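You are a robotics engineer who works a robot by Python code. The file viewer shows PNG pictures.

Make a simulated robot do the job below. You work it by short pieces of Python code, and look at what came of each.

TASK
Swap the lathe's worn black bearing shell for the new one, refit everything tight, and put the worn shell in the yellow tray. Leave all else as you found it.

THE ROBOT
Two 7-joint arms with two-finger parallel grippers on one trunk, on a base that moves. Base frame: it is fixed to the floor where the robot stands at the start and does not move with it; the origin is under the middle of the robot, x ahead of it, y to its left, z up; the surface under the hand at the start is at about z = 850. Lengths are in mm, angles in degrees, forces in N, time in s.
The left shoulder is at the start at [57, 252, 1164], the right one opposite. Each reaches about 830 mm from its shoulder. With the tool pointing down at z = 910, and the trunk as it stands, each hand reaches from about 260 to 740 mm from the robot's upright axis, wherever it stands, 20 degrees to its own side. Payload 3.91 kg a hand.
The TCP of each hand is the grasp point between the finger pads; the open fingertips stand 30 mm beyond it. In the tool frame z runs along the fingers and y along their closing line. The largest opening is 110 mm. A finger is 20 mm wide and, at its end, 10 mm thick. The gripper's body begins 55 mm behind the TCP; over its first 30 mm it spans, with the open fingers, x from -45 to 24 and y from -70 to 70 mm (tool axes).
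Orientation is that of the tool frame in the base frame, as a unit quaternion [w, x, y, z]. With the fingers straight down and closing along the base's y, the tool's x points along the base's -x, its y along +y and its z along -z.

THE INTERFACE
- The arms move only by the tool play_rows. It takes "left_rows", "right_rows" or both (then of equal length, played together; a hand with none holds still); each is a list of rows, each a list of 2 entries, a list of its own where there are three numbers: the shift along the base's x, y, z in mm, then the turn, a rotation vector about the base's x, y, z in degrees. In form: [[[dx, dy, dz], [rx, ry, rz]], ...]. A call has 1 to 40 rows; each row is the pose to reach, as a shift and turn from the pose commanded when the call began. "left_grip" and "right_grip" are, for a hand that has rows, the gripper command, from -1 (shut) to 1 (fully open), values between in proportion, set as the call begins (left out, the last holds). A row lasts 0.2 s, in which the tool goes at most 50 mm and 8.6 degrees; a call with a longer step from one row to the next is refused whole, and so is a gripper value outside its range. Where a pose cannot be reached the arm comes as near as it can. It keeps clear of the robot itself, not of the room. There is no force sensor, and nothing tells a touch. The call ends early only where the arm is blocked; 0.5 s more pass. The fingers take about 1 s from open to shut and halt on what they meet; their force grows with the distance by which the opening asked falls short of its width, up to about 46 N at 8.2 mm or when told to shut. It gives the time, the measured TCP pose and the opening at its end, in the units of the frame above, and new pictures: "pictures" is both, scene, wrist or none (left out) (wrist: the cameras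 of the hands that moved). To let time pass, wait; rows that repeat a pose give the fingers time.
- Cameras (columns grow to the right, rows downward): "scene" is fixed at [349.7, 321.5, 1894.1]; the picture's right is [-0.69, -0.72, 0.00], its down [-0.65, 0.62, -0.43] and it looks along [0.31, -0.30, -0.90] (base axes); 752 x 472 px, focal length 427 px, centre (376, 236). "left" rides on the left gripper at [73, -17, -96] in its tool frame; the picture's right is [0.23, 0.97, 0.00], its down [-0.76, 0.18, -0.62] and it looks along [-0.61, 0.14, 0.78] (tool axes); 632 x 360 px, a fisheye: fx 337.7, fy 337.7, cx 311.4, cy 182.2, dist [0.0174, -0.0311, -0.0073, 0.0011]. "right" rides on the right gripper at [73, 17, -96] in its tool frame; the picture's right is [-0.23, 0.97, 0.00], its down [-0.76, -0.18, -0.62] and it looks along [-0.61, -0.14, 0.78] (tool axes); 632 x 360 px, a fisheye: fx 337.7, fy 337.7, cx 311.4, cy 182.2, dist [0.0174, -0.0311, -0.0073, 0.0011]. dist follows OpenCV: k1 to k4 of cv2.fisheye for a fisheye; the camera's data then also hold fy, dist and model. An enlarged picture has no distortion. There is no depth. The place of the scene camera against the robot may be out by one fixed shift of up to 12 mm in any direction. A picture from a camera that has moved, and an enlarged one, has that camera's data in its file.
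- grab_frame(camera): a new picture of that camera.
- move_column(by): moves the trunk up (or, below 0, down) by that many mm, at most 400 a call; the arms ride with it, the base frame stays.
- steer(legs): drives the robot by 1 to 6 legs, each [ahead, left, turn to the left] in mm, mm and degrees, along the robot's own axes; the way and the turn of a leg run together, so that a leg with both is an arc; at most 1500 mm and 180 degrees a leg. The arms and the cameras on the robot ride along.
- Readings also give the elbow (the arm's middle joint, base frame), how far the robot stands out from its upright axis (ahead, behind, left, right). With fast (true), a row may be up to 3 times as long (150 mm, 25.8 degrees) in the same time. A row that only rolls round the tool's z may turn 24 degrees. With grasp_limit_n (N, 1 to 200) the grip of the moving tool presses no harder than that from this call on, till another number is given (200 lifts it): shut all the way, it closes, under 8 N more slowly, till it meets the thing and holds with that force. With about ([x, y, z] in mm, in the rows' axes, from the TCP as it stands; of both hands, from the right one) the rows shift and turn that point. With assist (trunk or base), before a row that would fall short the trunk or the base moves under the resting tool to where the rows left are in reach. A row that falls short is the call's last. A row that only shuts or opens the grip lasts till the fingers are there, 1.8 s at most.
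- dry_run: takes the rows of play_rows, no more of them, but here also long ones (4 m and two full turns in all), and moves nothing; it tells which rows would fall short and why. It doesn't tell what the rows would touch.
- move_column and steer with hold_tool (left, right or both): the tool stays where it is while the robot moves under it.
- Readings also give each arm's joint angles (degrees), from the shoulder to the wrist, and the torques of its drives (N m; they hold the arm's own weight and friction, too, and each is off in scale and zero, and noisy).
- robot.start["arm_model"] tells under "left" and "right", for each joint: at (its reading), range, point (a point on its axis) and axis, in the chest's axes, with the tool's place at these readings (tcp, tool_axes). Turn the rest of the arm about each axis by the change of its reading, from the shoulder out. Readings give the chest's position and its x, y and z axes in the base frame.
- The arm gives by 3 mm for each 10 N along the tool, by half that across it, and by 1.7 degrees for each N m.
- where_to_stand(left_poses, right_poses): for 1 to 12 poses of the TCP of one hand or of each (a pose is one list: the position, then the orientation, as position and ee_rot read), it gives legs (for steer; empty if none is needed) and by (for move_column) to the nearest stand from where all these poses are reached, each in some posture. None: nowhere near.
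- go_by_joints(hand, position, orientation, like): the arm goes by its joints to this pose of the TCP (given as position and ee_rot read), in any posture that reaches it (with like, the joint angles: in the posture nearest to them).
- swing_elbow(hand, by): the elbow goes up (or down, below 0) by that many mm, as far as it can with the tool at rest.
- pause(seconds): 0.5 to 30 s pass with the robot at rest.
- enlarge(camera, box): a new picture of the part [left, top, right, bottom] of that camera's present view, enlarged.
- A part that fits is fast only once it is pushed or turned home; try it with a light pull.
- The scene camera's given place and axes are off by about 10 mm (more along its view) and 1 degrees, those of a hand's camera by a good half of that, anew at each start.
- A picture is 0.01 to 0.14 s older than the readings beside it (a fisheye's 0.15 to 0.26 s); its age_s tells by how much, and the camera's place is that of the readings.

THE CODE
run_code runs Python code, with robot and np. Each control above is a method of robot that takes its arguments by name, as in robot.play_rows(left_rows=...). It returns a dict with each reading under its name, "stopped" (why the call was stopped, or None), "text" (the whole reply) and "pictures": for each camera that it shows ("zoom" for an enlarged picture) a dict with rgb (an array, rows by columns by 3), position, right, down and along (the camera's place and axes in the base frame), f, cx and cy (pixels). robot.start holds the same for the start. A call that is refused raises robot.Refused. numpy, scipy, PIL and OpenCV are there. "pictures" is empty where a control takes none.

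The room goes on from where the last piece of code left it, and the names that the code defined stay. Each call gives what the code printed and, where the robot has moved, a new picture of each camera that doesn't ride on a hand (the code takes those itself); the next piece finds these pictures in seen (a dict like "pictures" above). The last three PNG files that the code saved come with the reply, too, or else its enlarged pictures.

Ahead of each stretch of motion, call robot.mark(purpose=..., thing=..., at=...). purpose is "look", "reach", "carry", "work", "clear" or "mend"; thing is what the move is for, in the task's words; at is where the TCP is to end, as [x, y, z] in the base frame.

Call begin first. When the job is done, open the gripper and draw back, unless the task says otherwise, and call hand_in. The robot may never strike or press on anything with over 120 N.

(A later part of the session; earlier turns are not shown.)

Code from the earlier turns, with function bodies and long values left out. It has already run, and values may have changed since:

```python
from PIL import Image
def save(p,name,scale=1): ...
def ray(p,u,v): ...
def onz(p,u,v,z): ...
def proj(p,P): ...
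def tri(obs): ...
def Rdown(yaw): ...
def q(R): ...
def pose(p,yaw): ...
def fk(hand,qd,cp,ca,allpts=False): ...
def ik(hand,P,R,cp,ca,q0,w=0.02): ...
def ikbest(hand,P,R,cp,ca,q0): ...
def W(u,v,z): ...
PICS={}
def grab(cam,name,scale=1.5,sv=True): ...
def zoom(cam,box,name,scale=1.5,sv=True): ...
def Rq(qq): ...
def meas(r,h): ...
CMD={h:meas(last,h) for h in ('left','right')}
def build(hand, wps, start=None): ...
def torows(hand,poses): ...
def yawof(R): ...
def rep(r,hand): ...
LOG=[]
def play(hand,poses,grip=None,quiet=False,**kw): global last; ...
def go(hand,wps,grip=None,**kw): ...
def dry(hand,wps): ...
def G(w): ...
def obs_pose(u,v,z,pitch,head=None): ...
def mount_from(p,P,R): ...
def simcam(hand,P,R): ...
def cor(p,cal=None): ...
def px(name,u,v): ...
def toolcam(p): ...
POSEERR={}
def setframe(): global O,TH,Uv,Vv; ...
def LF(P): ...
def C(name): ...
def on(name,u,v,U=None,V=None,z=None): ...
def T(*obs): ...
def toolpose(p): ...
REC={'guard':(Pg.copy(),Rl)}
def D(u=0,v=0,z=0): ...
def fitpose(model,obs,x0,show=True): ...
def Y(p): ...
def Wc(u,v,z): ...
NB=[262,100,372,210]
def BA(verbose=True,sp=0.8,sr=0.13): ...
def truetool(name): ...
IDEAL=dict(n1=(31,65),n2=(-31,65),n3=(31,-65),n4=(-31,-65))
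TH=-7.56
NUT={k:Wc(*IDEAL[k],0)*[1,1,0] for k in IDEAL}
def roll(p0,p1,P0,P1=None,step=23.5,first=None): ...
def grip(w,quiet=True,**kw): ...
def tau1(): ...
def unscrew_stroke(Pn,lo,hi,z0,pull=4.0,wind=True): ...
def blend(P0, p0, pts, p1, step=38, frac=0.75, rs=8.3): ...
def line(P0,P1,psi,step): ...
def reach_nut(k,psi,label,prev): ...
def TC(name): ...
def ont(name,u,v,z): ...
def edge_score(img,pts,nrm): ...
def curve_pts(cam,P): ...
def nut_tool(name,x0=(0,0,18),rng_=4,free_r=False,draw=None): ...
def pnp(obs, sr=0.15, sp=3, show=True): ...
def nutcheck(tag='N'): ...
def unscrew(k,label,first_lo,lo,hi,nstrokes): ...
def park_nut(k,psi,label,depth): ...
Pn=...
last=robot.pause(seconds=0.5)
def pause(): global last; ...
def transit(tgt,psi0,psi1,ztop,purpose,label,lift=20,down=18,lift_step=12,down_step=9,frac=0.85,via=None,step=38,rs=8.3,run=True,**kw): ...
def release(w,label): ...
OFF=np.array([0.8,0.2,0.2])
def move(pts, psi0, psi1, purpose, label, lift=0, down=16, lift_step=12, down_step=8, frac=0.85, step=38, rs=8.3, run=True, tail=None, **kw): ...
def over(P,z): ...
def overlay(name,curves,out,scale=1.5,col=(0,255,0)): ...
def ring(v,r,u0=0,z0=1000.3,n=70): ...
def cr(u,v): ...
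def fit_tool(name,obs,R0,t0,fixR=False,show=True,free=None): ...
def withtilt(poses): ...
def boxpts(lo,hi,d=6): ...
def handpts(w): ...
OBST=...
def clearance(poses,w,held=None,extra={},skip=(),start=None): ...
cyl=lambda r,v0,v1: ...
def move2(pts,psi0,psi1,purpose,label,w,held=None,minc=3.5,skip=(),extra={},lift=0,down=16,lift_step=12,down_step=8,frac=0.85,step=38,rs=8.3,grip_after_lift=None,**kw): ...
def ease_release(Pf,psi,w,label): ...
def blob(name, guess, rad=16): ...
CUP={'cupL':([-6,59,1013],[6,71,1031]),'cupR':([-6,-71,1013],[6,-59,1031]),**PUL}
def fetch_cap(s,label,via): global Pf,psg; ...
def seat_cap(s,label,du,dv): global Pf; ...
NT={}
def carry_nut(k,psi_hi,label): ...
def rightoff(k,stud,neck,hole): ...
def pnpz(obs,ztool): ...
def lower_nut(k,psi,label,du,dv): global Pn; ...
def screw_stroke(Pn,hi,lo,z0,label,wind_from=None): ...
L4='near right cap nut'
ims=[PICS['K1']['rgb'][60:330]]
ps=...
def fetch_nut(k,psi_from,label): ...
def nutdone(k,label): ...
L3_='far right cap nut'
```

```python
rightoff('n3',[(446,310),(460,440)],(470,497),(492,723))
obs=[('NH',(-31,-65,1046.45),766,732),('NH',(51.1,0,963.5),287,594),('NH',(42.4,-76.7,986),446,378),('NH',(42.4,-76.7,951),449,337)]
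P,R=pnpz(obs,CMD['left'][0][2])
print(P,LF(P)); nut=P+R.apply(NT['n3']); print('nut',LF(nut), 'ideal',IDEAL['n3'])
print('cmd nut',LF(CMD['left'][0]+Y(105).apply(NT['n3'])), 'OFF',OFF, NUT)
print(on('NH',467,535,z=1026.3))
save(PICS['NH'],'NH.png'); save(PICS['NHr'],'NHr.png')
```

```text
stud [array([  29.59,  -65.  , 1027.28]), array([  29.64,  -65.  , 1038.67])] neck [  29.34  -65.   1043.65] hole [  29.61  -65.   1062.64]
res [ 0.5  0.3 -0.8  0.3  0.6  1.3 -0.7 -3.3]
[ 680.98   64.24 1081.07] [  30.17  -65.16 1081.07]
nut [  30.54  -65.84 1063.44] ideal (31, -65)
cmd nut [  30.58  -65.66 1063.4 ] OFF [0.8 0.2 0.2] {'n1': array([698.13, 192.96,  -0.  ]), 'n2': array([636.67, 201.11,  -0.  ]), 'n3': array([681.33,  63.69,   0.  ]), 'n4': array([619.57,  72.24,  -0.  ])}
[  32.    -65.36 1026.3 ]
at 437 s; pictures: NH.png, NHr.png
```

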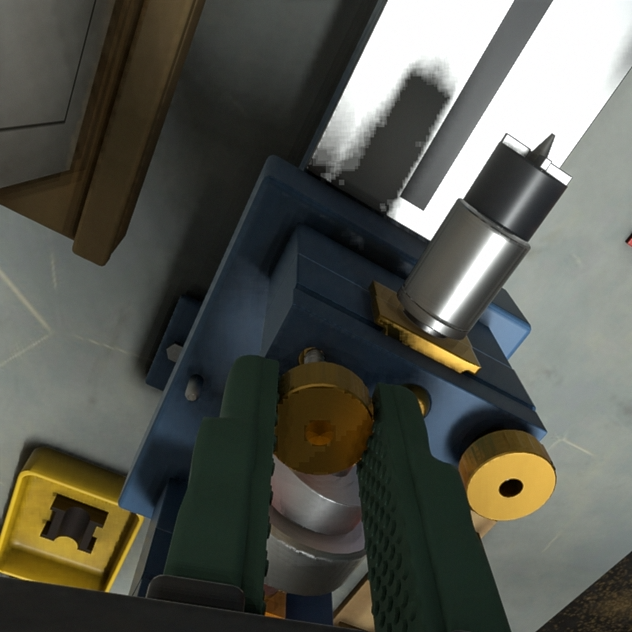

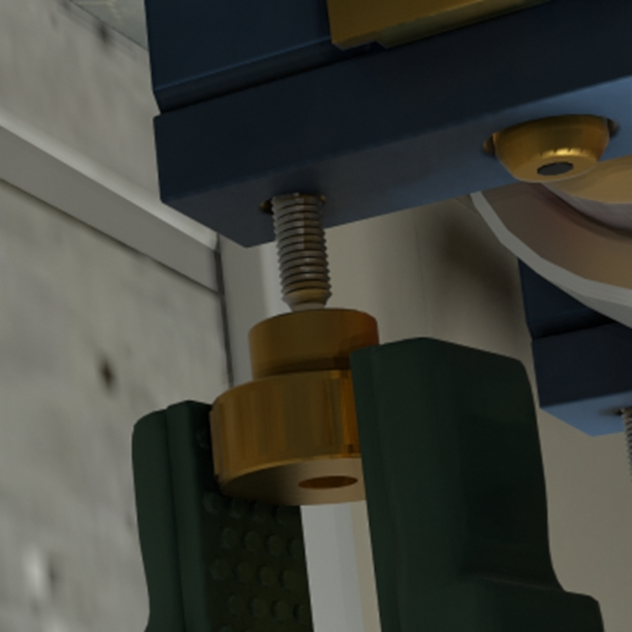

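```python
ok=lower_nut('n3',105,L3_,0.2,0.5)
if ok:
    robot.mark(purpose='work',thing=L3_,at=(Pn+[0,0,1.4]).round().tolist())
    play('left',line(Pn+[0,0,8],Pn+[0,0,2],105,3)+roll(105,-160,Pn+[0,0,2],Pn+[0,0,1.4],first=[12]))
    print(tau1(), last['left_joint torques'], last['left_grip_width'])
    pause()
    c=proj(cor(grab('right','tmp',sv=False)),W(*IDEAL['n3'],1036)); zoom('right',[c[0]-35,c[1]-35,c[0]+35,c[1]+35],'NHr')
```

```text
t=438.7 left P=[ 681.8   65.3 1070.4] err=[ 0.48  0.53 -1.53] rot_err=[-0.25  0.07 -0.06] yaw=97.4 w=22.5 stopped=None
   q=[ 112.   29. -101.   88.   99.  -84.  164.] tau=[20.93, -0.54, 7.38, -2.03, -0.18, 0.23, -0.06]
t=442.0 left P=[ 681.    64.5 1067.5] err=[-0.32 -0.27  2.17] rot_err=[ 0.11  0.01 -0.27] yaw=-167.8 w=22.4 stopped=None
   q=[ 106.   30.  -94.   88.   94.  -89. -101.] tau=[18.03, 0.55, 6.45, -1.54, -0.56, 0.01, -0.07]
18.03 [18.03, 0.55, 6.45, -1.54, -0.56, 0.01, -0.07] 22.4
at 442 s; pictures: scene, NHr.png
```

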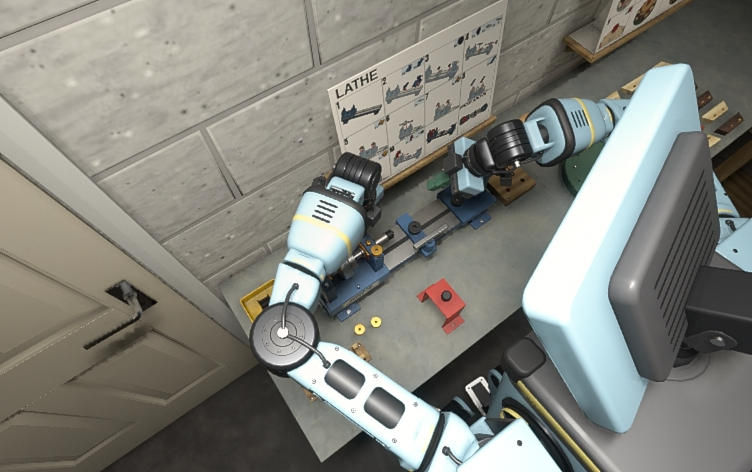

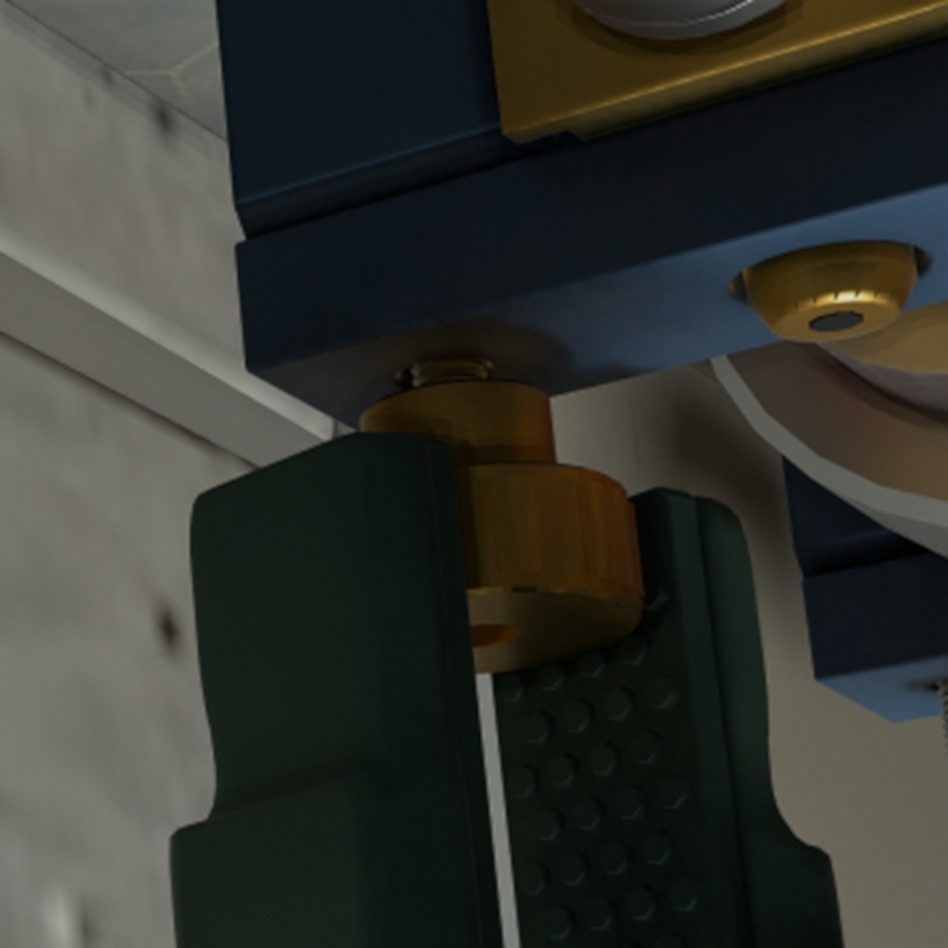

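```python
tot=265
for i in range(4):
    z0=4.05-tot/360
    t=screw_stroke(Pn,105,-160,z0,L3_,wind_from=-160); tot+=265
    if t>0.3 or last['stopped']: break
print(tot)
pause(); zoom('right',[c[0]-35,c[1]-35,c[0]+35,c[1]+35],'NHr')
```

```text
stroke 105->-160: tau1 20.52 tau7 -0.05 yaw err -0.04 w 22.2 None
stroke 105->-160: tau1 18.36 tau7 -0.05 yaw err -0.27 w 22.4 None
stroke 105->-160: tau1 18.88 tau7 -0.04 yaw err 0.08 w 22.5 None
stroke 105->-160: tau1 20.64 tau7 0.0 yaw err -0.27 w 22.1 None
1325
at 471 s; pictures: scene, NHr.png
```

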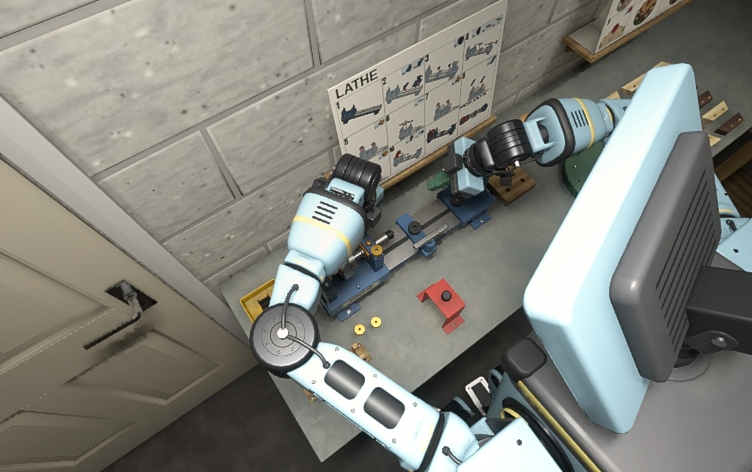

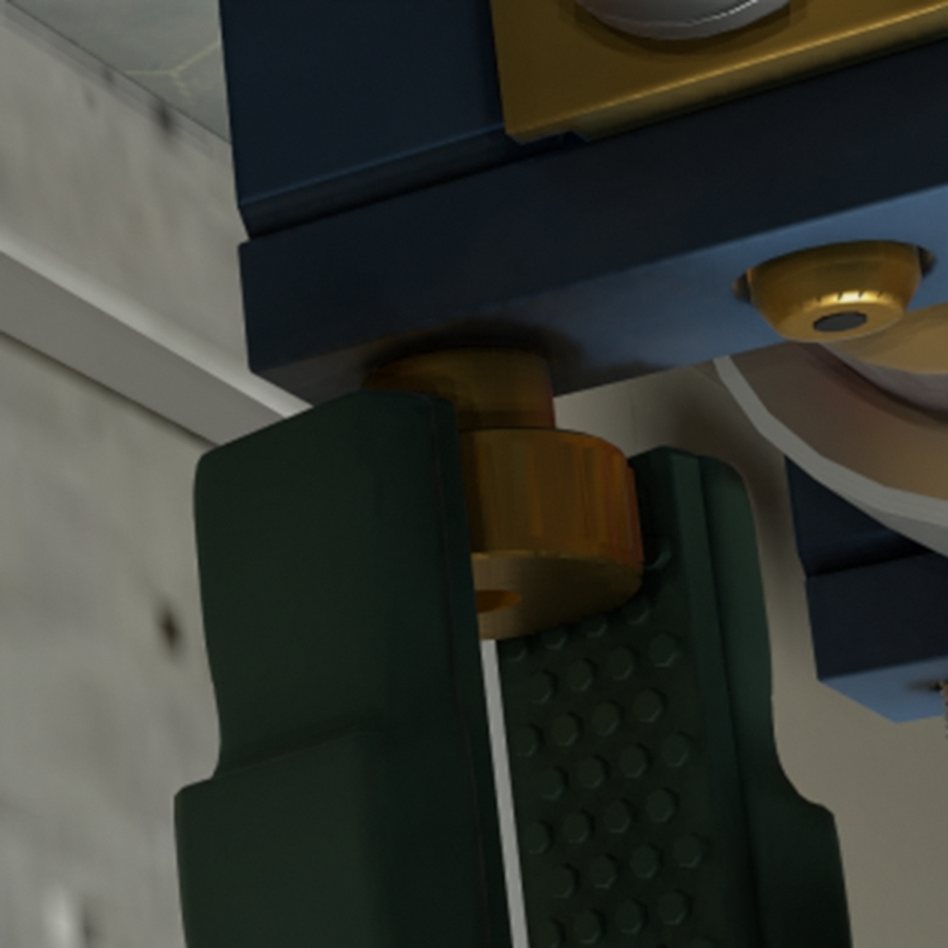

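```python
t=screw_stroke(Pn,105,-115,0.35,L3_,wind_from=-160); tot+=220
print(tot,t,last['left_joint torques'])
pause(); zoom('right',[c[0]-35,c[1]-35,c[0]+35,c[1]+35],'NHr'); zoom('left',NB,'K1')
```

```text
stroke 105->-115: tau1 20.87 tau7 0.09 yaw err -0.21 w 22.2 None
1545 0.09 [20.87, 0.35, 7.17, -0.82, -0.25, 0.1, 0.09]
at 478 s; pictures: scene, NHr.png, K1.png
```

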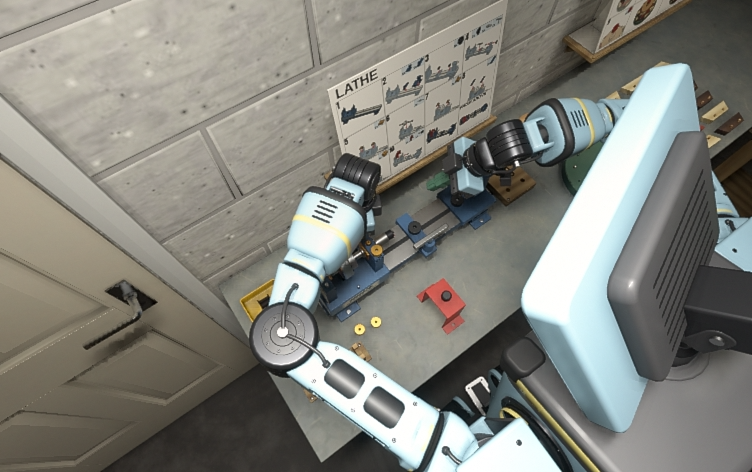

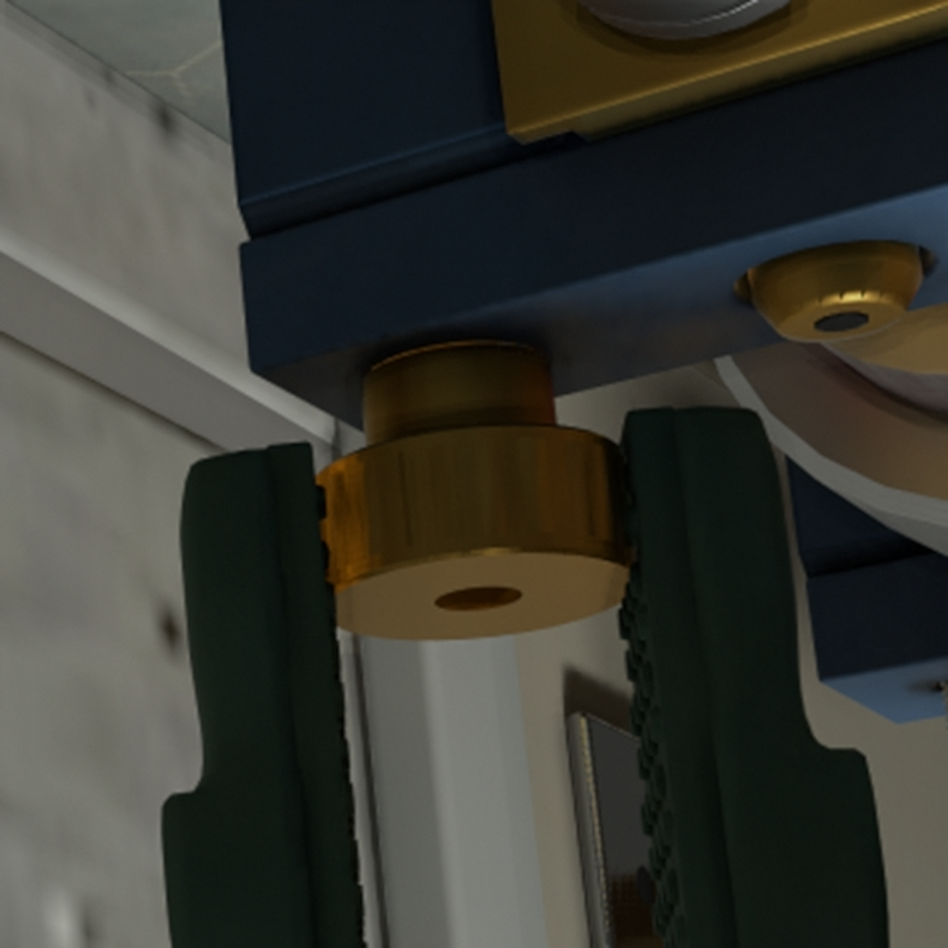

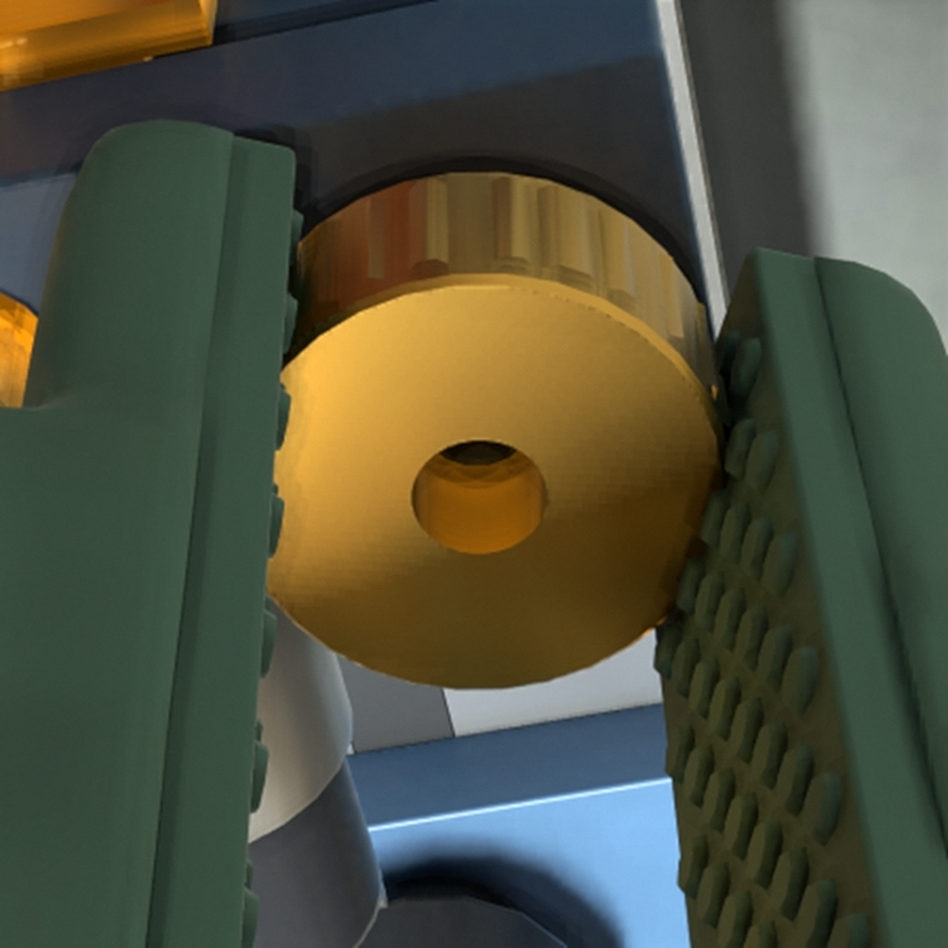

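```python
P=CMD['left'][0]
robot.mark(purpose='work',thing=L3_,at=P.round().tolist())
play('left',roll(-115,-160,P,P-[0,0,0.05],first=[10],step=18)); tot+=45
print(tot,last['left_joint torques'][6],last['left_grip_width'])
```

```text
t=478.6 left P=[ 680.7   64.4 1063.5] err=[-0.62 -0.37  0.18] rot_err=[ 0.01 -0.11 -0.27] yaw=-167.8 w=22.2 stopped=None
   q=[ 105.   30.  -93.   88.   93.  -89. -101.] tau=[18.7, 1.37, 6.58, -1.5, -0.33, -0.16, 0.01]
1590 0.01 22.2
at 479 s; pictures: scene
```

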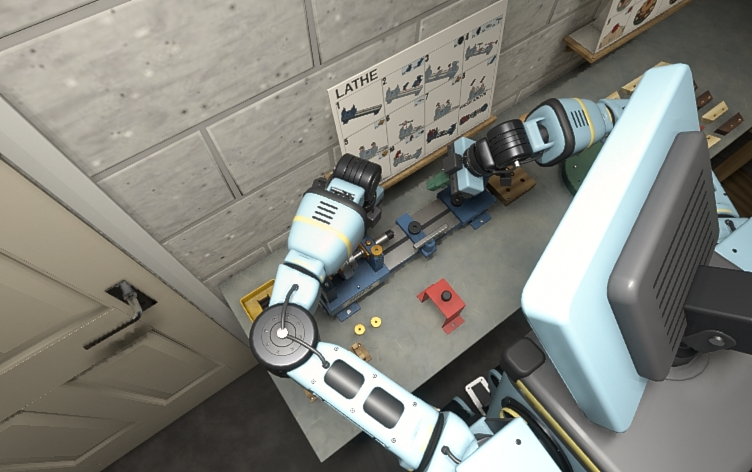

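```python
def tighten(Pn,cur,lo,label,step=45,thr=0.5):
    # turn on in pieces until the wrist torque shows the nut tight
    global tot
    robot.mark(purpose='work',thing=label,at=Pn.round().tolist())
    while cur>lo+1:
        nx=max(lo,cur-step); P=CMD['left'][0]
        play('left',roll(cur,nx,P,P-[0,0,0.03],step=16),quiet=True); tot+=cur-nx; cur=nx
        t=last['left_joint torques'][6]
        print('psi',cur,'tot',tot,'tau7',t,'w',last['left_grip_width'],'yaw err',round((yawof(meas(last,'left')[1])-TH-cur+180)%360-180,2))
        if abs(t)>thr or last['stopped']: break
    return cur
t=screw_stroke(Pn,70,-30,0.0,L3_,wind_from=-160); tot+=100; cur=-30
if t<0.5: cur=tighten(Pn,-30,-160,L3_)
pause(); zoom('right',[c[0]-35,c[1]-35,c[0]+35,c[1]+35],'NHr')
```

```text
stroke 70->-30: tau1 18.49 tau7 -0.3 yaw err 0.47 w 22.2 None
psi -75 tot 1735 tau7 -0.49 w 22.2 yaw err 0.84
psi -120 tot 1780 tau7 -0.43 w 22.3 yaw err 0.69
psi -160 tot 1820 tau7 0.02 w 22.4 yaw err -0.38
at 487 s; pictures: scene, NHr.png
```

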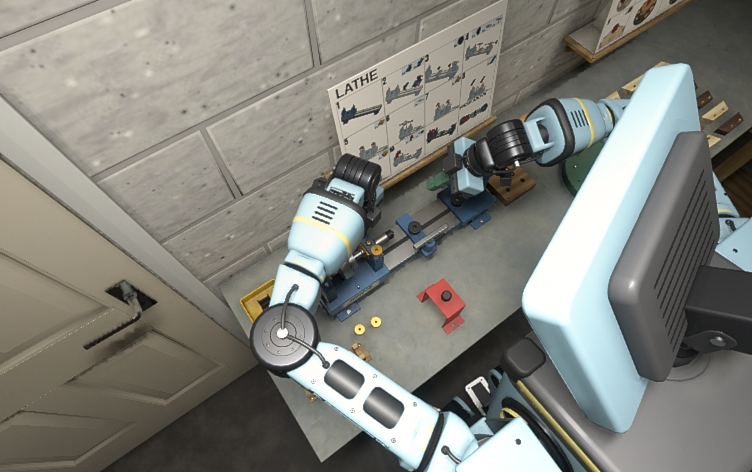

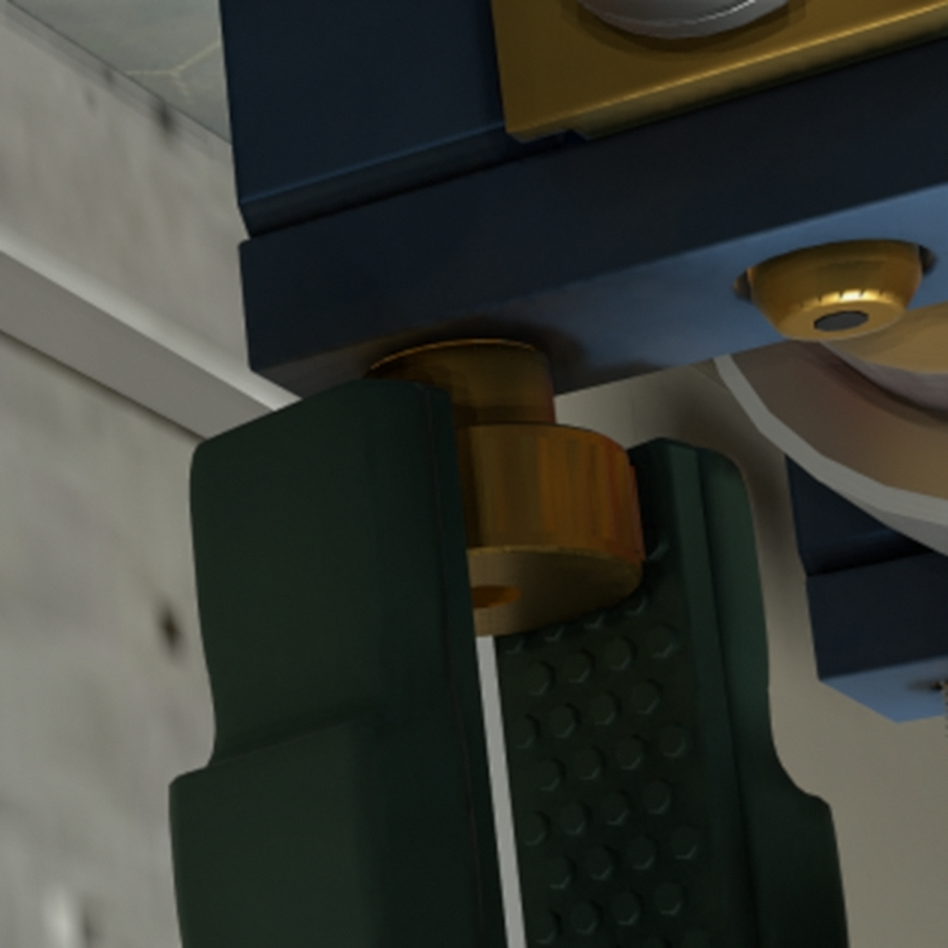

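```python
for i,r in enumerate(LOG[-62:]):
    try:
        print(i, round(r['time'],1) if 'time' in r else '', np.round(LF(np.array(r['left_position'])),1), round((yawof(meas(r,'left')[1])-TH+180)%360-180,1), r['left_grip_width'], r['left_joint torques'][6])
    except Exception as e: print(i,e)
c4=proj(cor(grab('right','tmp',sv=False)),W(-31,-65,1036)); c0=proj(cor(grab('right','tmp',sv=False)),W(0,-65,1036))
zoom('right',[c0[0]-70,c0[1]-70,c0[0]+70,c0[1]+70],'NB2')
zoom('left',NB,'K1')
```

```text
0  [ -32.1  -67.2 1081.5] 94.9 22.1 -0.02
1  [ -31.9  -65.9 1071.3] 94.9 22.1 0.05
2  [ -32.7  -65.2 1068.1] 131.9 22.1 -0.07
3  [ -31.6  -64.1 1066.5] 131.9 33.2 -0.03
4  [ -32.2  -66.3 1068.5] 95.5 33.2 -0.04
5  [ -32.   -66.2 1068.4] 95.3 23.1 0.01
6  [ -31.   -63.9 1066.9] 131.9 22.1 -0.05
7  [ -31.   -63.9 1066.9] 131.9 33.1 0.01
8  [ -31.2  -64.  1066.9] 95.3 33.1 0.03
9  [ -31.3  -64.  1067. ] 95.0 23.1 -0.05
10  [ -32.7  -65.9 1065.5] 131.9 22.2 -0.05
11  [ -31.9  -66.4 1064.3] 131.8 33.4 0.08
12  [ -30.1  -64.9 1065. ] 95.1 33.4 -0.05
13  [ -30.6  -65.1 1065. ] 94.8 23.0 -0.07
14  [ -31.1  -65.8 1064.9] 131.8 22.3 -0.06
15  [ -33.1  -64.5 1064.7] 132.0 33.2 0.0
16  [ -30.6  -65.9 1063.4] 20.4 33.2 -0.02
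17  [ -31.3  -65.5 1063.8] 20.0 23.9 -0.14
18  [ -31.   -65.2 1063.5] -85.0 23.9 -0.03
19  [ -30.9  -65.1 1063.5] -105.0 23.9 -0.07
20  [ -30.8  -65.2 1063.4] -125.2 23.9 -0.05
21  [ -30.8  -65.3 1063.3] -145.0 23.9 -0.13
22  [ -30.8  -65.4 1063.3] -164.6 23.9 -0.24
23  [ -32.6  -65.2 1064.2] 174.8 22.9 -0.03
24  [ -31.1  -65.5 1063.2] 155.8 22.2 -0.56
25  [ -31.1  -65.5 1063.2] 148.0 22.5 -0.72
26  [ -31.2  -65.4 1063.2] 140.1 22.8 -0.69
27  [ -31.1  -65.5 1063.2] 131.9 23.7 -0.55
28  [ -31.2  -65.5 1063.2] 130.9 34.3 -0.05
29  [-122.4  -45.3  888.4] -0.0 34.3 -0.08
30  [-123.8  -43.3  888.9] -0.0 22.5 -0.02
31  [  29.5  -63.9 1080.6] 105.0 22.5 0.0
32  [  30.8  -64.  1070.4] 104.9 22.5 -0.06
33  [  30.2  -64.9 1067.5] -160.3 22.4 -0.07
34  [  30.3  -63.9 1065.2] -159.8 33.1 0.06
35  [  31.4  -64.1 1065.7] 105.3 33.1 -0.02
36  [  31.   -64.2 1065.9] 105.3 22.3 -0.02
37  [  30.   -65.5 1066.3] -160.0 22.2 -0.05
38  [  30.5  -65.5 1065.4] -160.0 33.0 0.03
39  [  30.7  -65.5 1065.5] 105.1 33.0 -0.05
40  [  30.7  -65.4 1065.4] 105.1 22.4 -0.04
41  [  29.9  -65.1 1066.2] -160.3 22.4 -0.05
42  [  30.8  -65.4 1064.1] -160.0 33.2 -0.07
43  [  31.4  -64.9 1065. ] 105.3 33.2 -0.07
44  [  29.6  -64.2 1064.3] 105.3 22.5 -0.13
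45  [  29.1  -65.7 1064.3] -159.9 22.5 -0.04
46  [  30.8  -63.7 1064.1] -160.0 33.5 0.02
47  [  31.1  -63.9 1064.1] 105.1 33.5 -0.09
48  [  30.3  -64.6 1065.2] 105.2 22.1 -0.02
49  [  29.8  -65.  1063.6] -160.3 22.1 0.0
50  [  30.2  -63.5 1063.8] -160.0 33.2 -0.01
51  [  30.8  -64.8 1065.4] 105.3 33.2 -0.03
52  [  30.6  -64.8 1065. ] 104.9 21.9 -0.03
53  [  31.  -65. 1064.] -115.2 22.2 0.09
54  [  29.9  -65.  1063.5] -160.3 22.2 0.01
55  [  29.9  -63.2 1063.2] -159.9 33.2 -0.04
56  [  29.1  -64.9 1064.1] 70.2 33.2 0.04
57  [  28.8  -65.  1064.1] 69.8 23.0 -0.01
58  [  29.1  -65.3 1063.5] -29.5 22.2 -0.3
59  [  29.4  -65.3 1063. ] -74.2 22.2 -0.49
60  [  31.2  -64.5 1063.1] -119.3 22.3 -0.43
61  [  30.8  -64.9 1063.2] -160.4 22.4 0.02
at 487 s; pictures: NB2.png, K1.png
```

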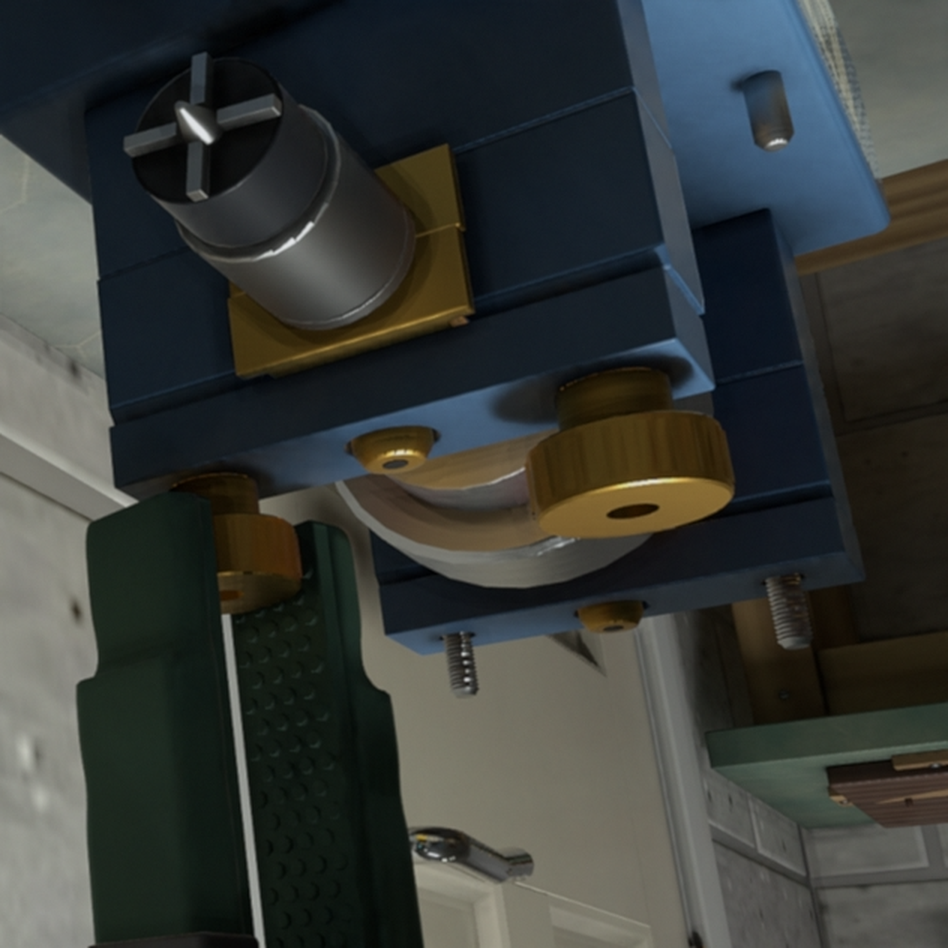

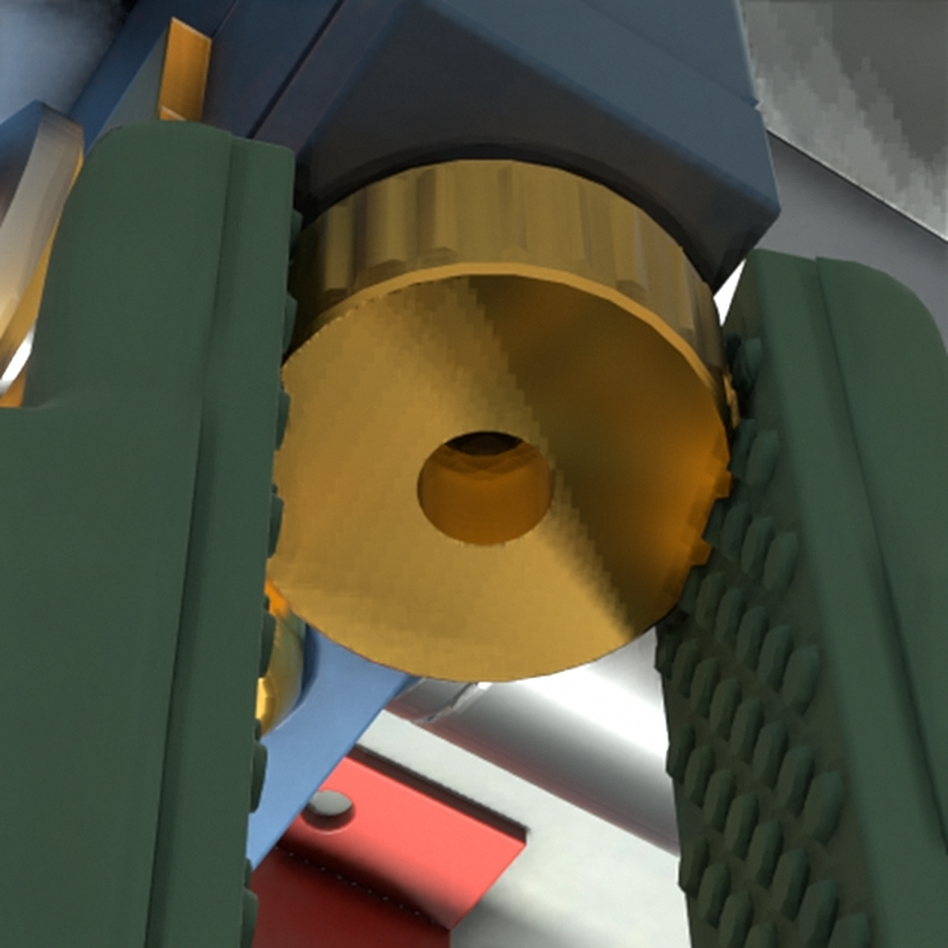

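```python
P=CMD['left'][0]
for ps in (-160,-164,-168): print(ps, clearance([(P,Y(ps))],22,None,{},()))
print({k:v for k,v in OBST.items()})
```

```text
-160 {'studn3': (6.7, 0)}
-164 {'studn3': (6.8, 0)}
-168 {'studn3': (6.9, 0)}
{'block': ([-61, -85, 850], [61, 91, 951]), 'pedL': ([-43, 53, 951], [43, 77, 1013]), 'pedR': ([-43, -77, 951], [43, -53, 1013]), 'guardP': ([-227, -179, 850], [-146, -123, 940]), 'knobP': ([-199, -163, 940], [-174, -138, 961]), 'cradle': ([-185, 57, 850], [-135, 228, 895]), 'rest': ([-80, -260, 850], [40, -140, 1002]), 'shelf': ([87, -600, 1035], [200, -76, 1058]), 'board': ([104, -600, 1058], [200, -88, 1400]), 'studn1': ([28, 62, 1013], [34, 68, 1040.5]), 'studn2': ([-34, 62, 1013], [-28, 68, 1040.5]), 'studn3': ([28, -68, 1013], [34, -62, 1040.5]), 'studn4': ([-34, -68, 1013], [-28, -62, 1040.5])}
at 487 s; pictures: none, as the robot has not moved
```

```python
robot.mark(purpose='work',thing=L3_,at=P.round().tolist())
play('left',roll(-160,-171,P,P,step=6))
print(last['left_joint torques'][6],last['left_grip_width'])
```

```text
t=488.0 left P=[ 683.5   64.2 1062.9] err=[ 2.18 -0.57 -0.36] rot_err=[-0.    0.23  1.08] yaw=-177.5 w=22.8 stopped=None
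   q=[ 106.   30.  -94.   87.   94.  -88. -111.] tau=[19.85, -0.49, 7.85, -0.39, -0.13, -0.3, -0.72]
-0.72 22.8
at 488 s; pictures: scene
```

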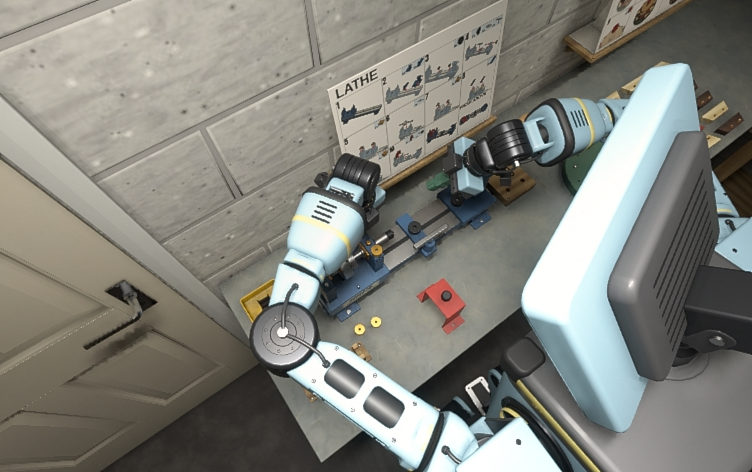

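```python
L2_='near left cap nut'; L1_='far left cap nut'
nutdone('n3',L3_)
ok=fetch_nut('n2',-171,L2_); print(ok, last['left_grip_width'], NT)
```

```text
t=492.8 left P=[537.4 147.7 888.1] err=[-0.51 -0.95  0.  ] rot_err=[ 0.01  0.11 -0.01] yaw=-7.6 w=34.3 stopped=None
   q=[  93.   47. -111.  119.   71.  -70.   78.] tau=[15.49, 0.8, 6.35, 1.35, -0.08, -0.01, 0.01]
nut on bench [ 0.57  1.89 17.8 ] -3.6
   nut in tool at z=18: [ 0.59 -0.15] r [12.1   3.35] score -3.55  by size [ 0.57 -0.15 18.04]
True 23.2 {'n4': array([-0.22, -0.11, 17.94]), 'n3': array([ 0.65, -0.19, 17.63]), 'n2': array([ 0.58, -0.15, 18.02])}
at 495 s; pictures: scene, 643_zoom.png, 646_zoom.png
```

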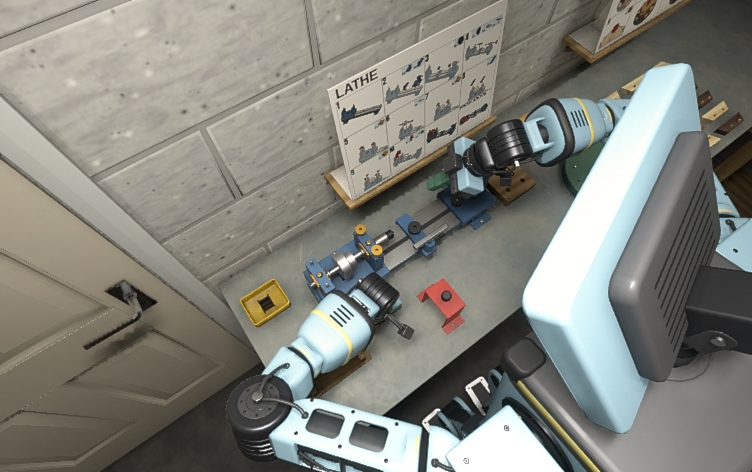

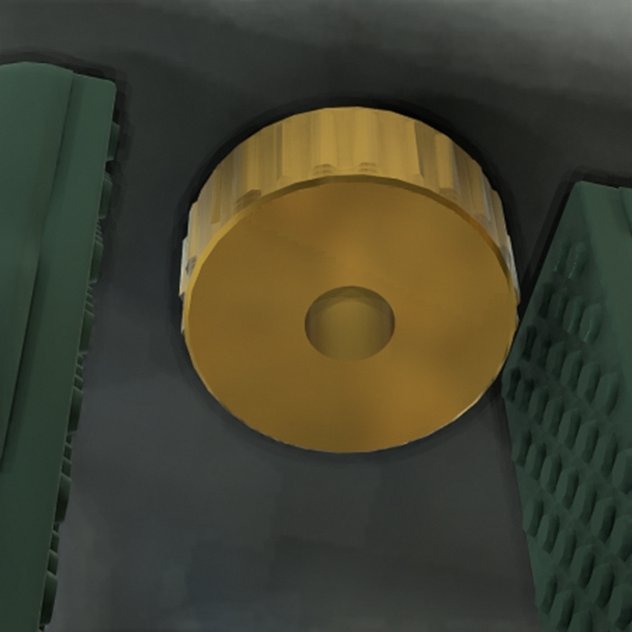

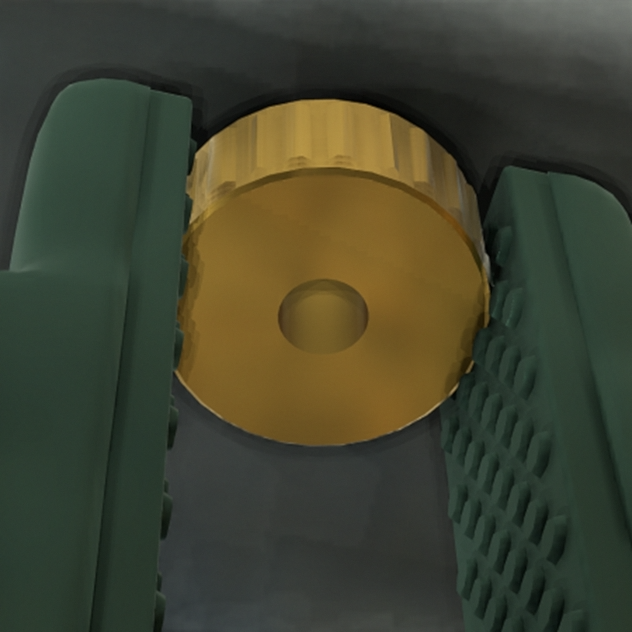

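```python
ok=carry_nut('n2',110,L2_); print(ok); POSEERR.pop('NHr',None); POSEERR.pop('NH',None)
```

```text
t=499.0 left P=[ 636.9  201.2 1080.9] err=[ 0.5  -0.44 -0.52] rot_err=[-0.09  0.07 -0.26] yaw=102.2 w=23.2 stopped=None
   q=[ 114.   54. -100.  108.   96.  -88.  165.] tau=[16.24, -0.95, 7.57, -0.94, -0.09, 0.08, -0.06]
True
at 500 s; pictures: scene, NH.png, NHr.png
```

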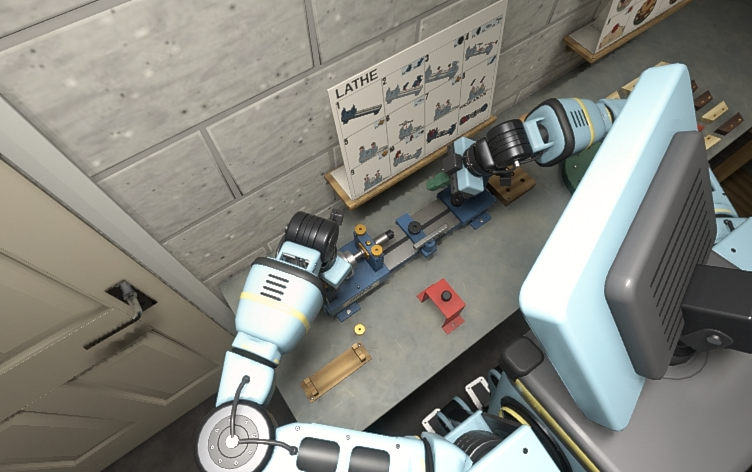

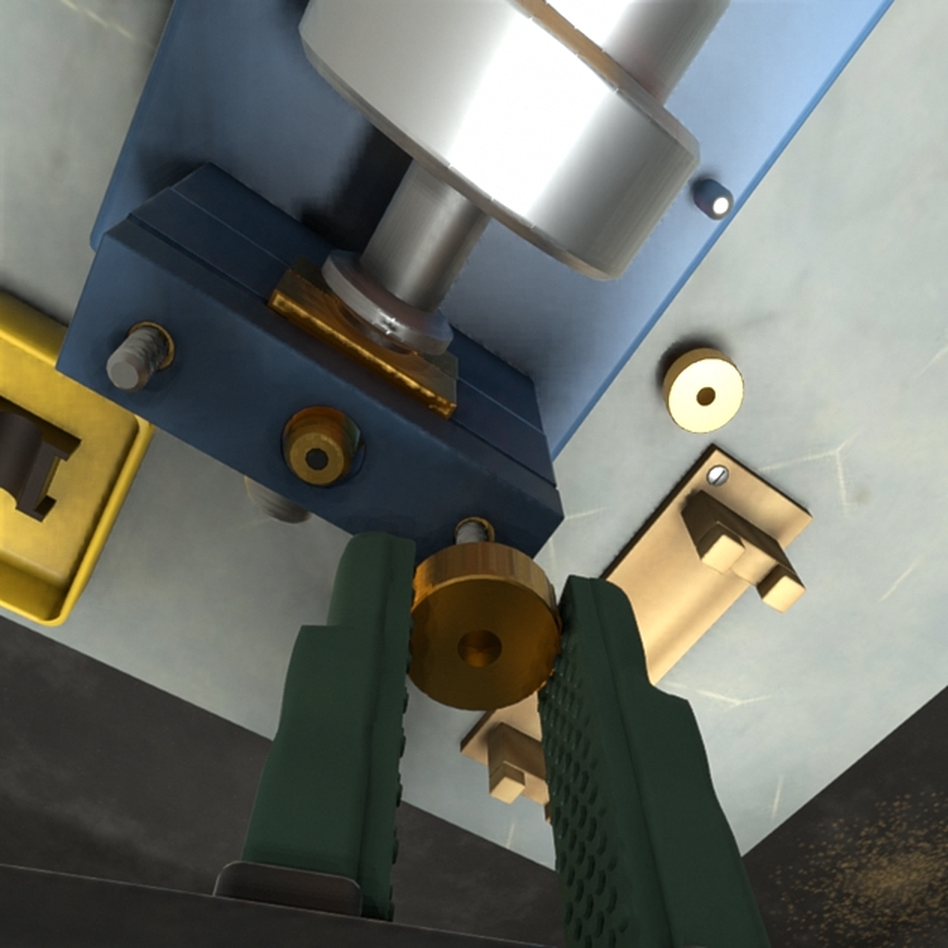

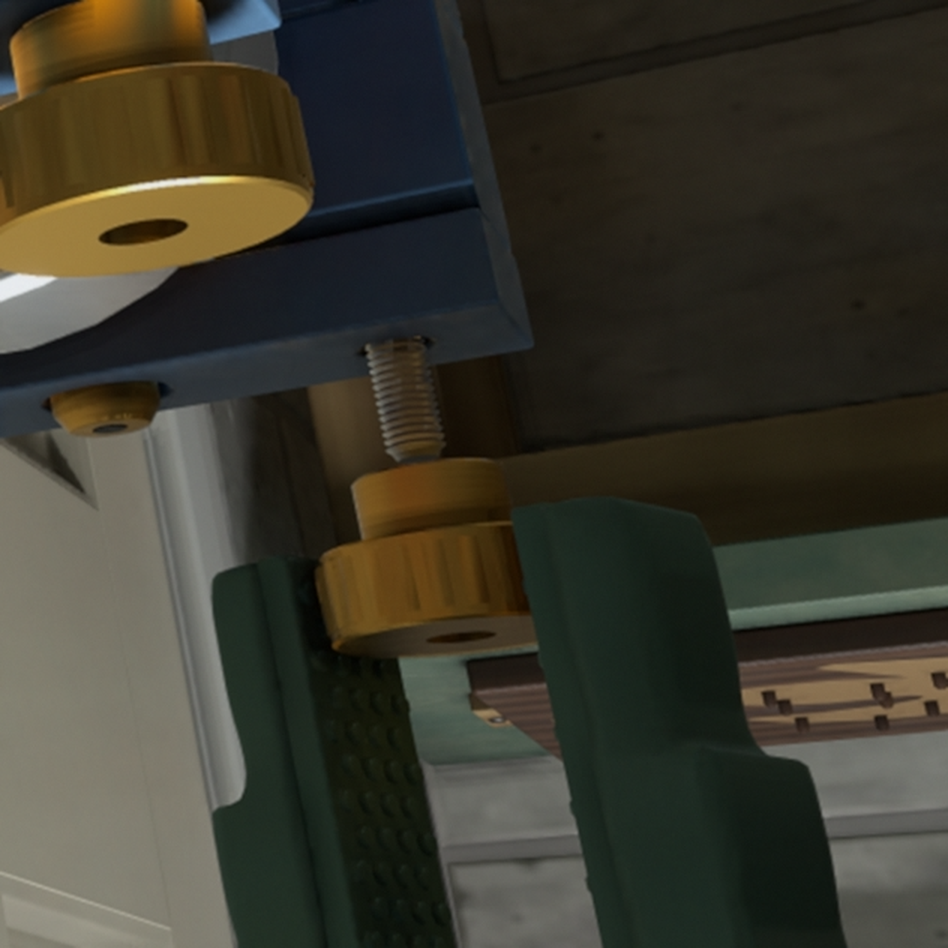

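```python
rightoff('n2',[(397,347),(414,445)],(428,477),(460,637))
obs=[('NH',(31,65,1040.4),122,375),('NH',(0,65,1030.55),316,459),('NH',(-51.1,0,963.5),720,204),('NH',(42.4,53.3,951),208,163),('NH',(-42.4,53.3,951),531,378)]
P,R=pnpz(obs,CMD['left'][0][2])
nut=P+R.apply(NT['n2']); print('nut',LF(nut), 'ideal',IDEAL['n2'])
print('cmd nut',LF(CMD['left'][0]+Y(110).apply(NT['n2'])))
print(on('NH',475,535,z=1026.3))
```

```text
stud [array([ -31.17,   65.  , 1026.07]), array([ -30.82,   65.  , 1038.33])] neck [ -31.51   65.   1042.43] hole [ -31.34   65.   1061.85]
res [-0.4  0.1  0.3 -0.6  0.1  0.2 -0.3 -0.6  0.4  2. ]
nut [ -31.4    64.12 1063.42] ideal (-31, 65)
cmd nut [ -31.77   64.7  1063.4 ]
[ -31.4    64.16 1026.3 ]
at 500 s; pictures: none, as the robot has not moved
```

```python
ok=lower_nut('n2',110,L2_,0.45,0.6)
if ok:
    robot.mark(purpose='work',thing=L2_,at=(Pn+[0,0,1.4]).round().tolist())
    play('left',line(Pn+[0,0,8],Pn+[0,0,2],110,3)+roll(110,-215,Pn+[0,0,2],Pn+[0,0,1.3],first=[12]))
    print(tau1(), last['left_joint torques'], last['left_grip_width'])
    pause()
    c=proj(cor(grab('right','tmp',sv=False)),W(*IDEAL['n2'],1036)); zoom('right',[c[0]-35,c[1]-35,c[0]+35,c[1]+35],'NHr')
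```

```text
t=501.0 left P=[ 637.4  201.9 1071.6] err=[ 0.47 -0.28 -0.72] rot_err=[-0.02  0.16 -0.26] yaw=102.2 w=23.2 stopped=None
   q=[ 113.   54. -100.  108.   96.  -87.  164.] tau=[16.72, -0.38, 7.94, -1.08, -0.27, 0.14, 0.05]
t=504.9 left P=[ 636.7  202.1 1067.7] err=[-0.23 -0.08  2.08] rot_err=[0.04 0.11 0.11] yaw=137.5 w=22.0 stopped=None
   q=[ 108.   54.  -95.  107.   93.  -89. -160.] tau=[14.25, 0.18, 6.19, -1.06, -0.38, -0.09, -0.11]
14.25 [14.25, 0.18, 6.19, -1.06, -0.38, -0.09, -0.11] 22.0
at 505 s; pictures: scene, NHr.png
```

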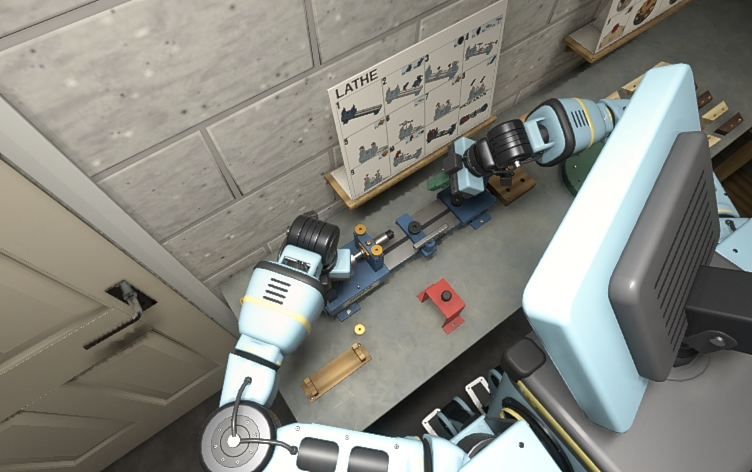

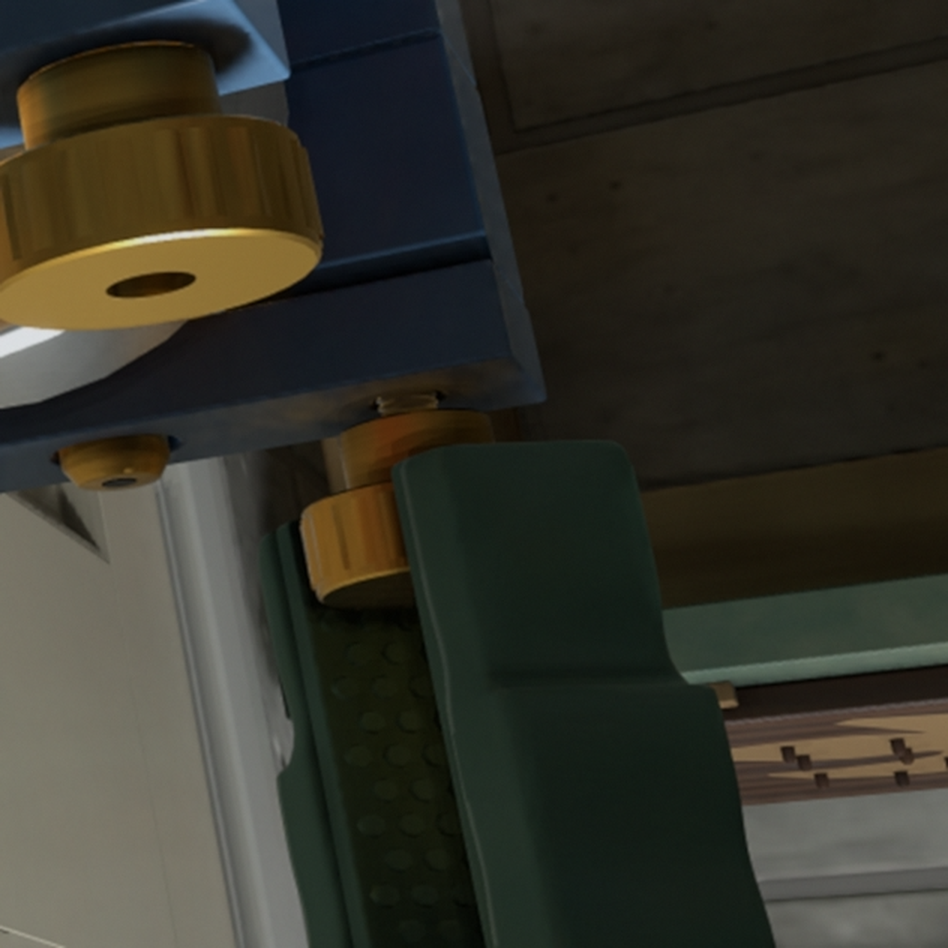

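```python
def tighten(Pn,cur,lo,label,t=0):
    global tot
    robot.mark(purpose='work',thing=label,at=Pn.round().tolist())
    while cur>lo+1:
        step=60 if abs(t)<0.2 else 15
        nx=max(lo,cur-step); P=CMD['left'][0]
        play('left',roll(cur,nx,P,P-[0,0,step/1200],step=20),quiet=True); tot+=cur-nx; cur=nx
        t=last['left_joint torques'][6]
        print('psi',cur,'tot',tot,'tau7',t,'w',last['left_grip_width'],'yaw err',round((yawof(meas(last,'left')[1])-TH-cur+180)%360-180,2))
        if abs(t)>0.52 or last['stopped']: break
    return cur,abs(t)
tot=325
for i in range(3):
    t=screw_stroke(Pn,110,-215,4.2-tot/360,L2_,wind_from=-215); tot+=325
    if t>0.3 or last['stopped']: break
if t<=0.3 and not last['stopped']:
    t=screw_stroke(Pn,110,-110,4.2-tot/360,L2_,wind_from=-215); tot+=220; cur=-110
    if t<0.52: cur,t=tighten(Pn,cur,-215,L2_,t)
print(tot,cur,t)
pause(); zoom('right',[c[0]-35,c[1]-35,c[0]+35,c[1]+35],'NHr')
```

```text
stroke 110->-215: tau1 16.09 tau7 -0.05 yaw err -0.26 w 22.6 None
stroke 110->-215: tau1 16.25 tau7 -0.06 yaw err -0.26 w 22.1 None
stroke 110->-215: tau1 14.74 tau7 -0.1 yaw err -0.26 w 23.7 None
stroke 110->-110: tau1 14.86 tau7 -0.58 yaw err 1.06 w 22.8 None
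1520 -110 0.58
at 536 s; pictures: scene, NHr.png
```

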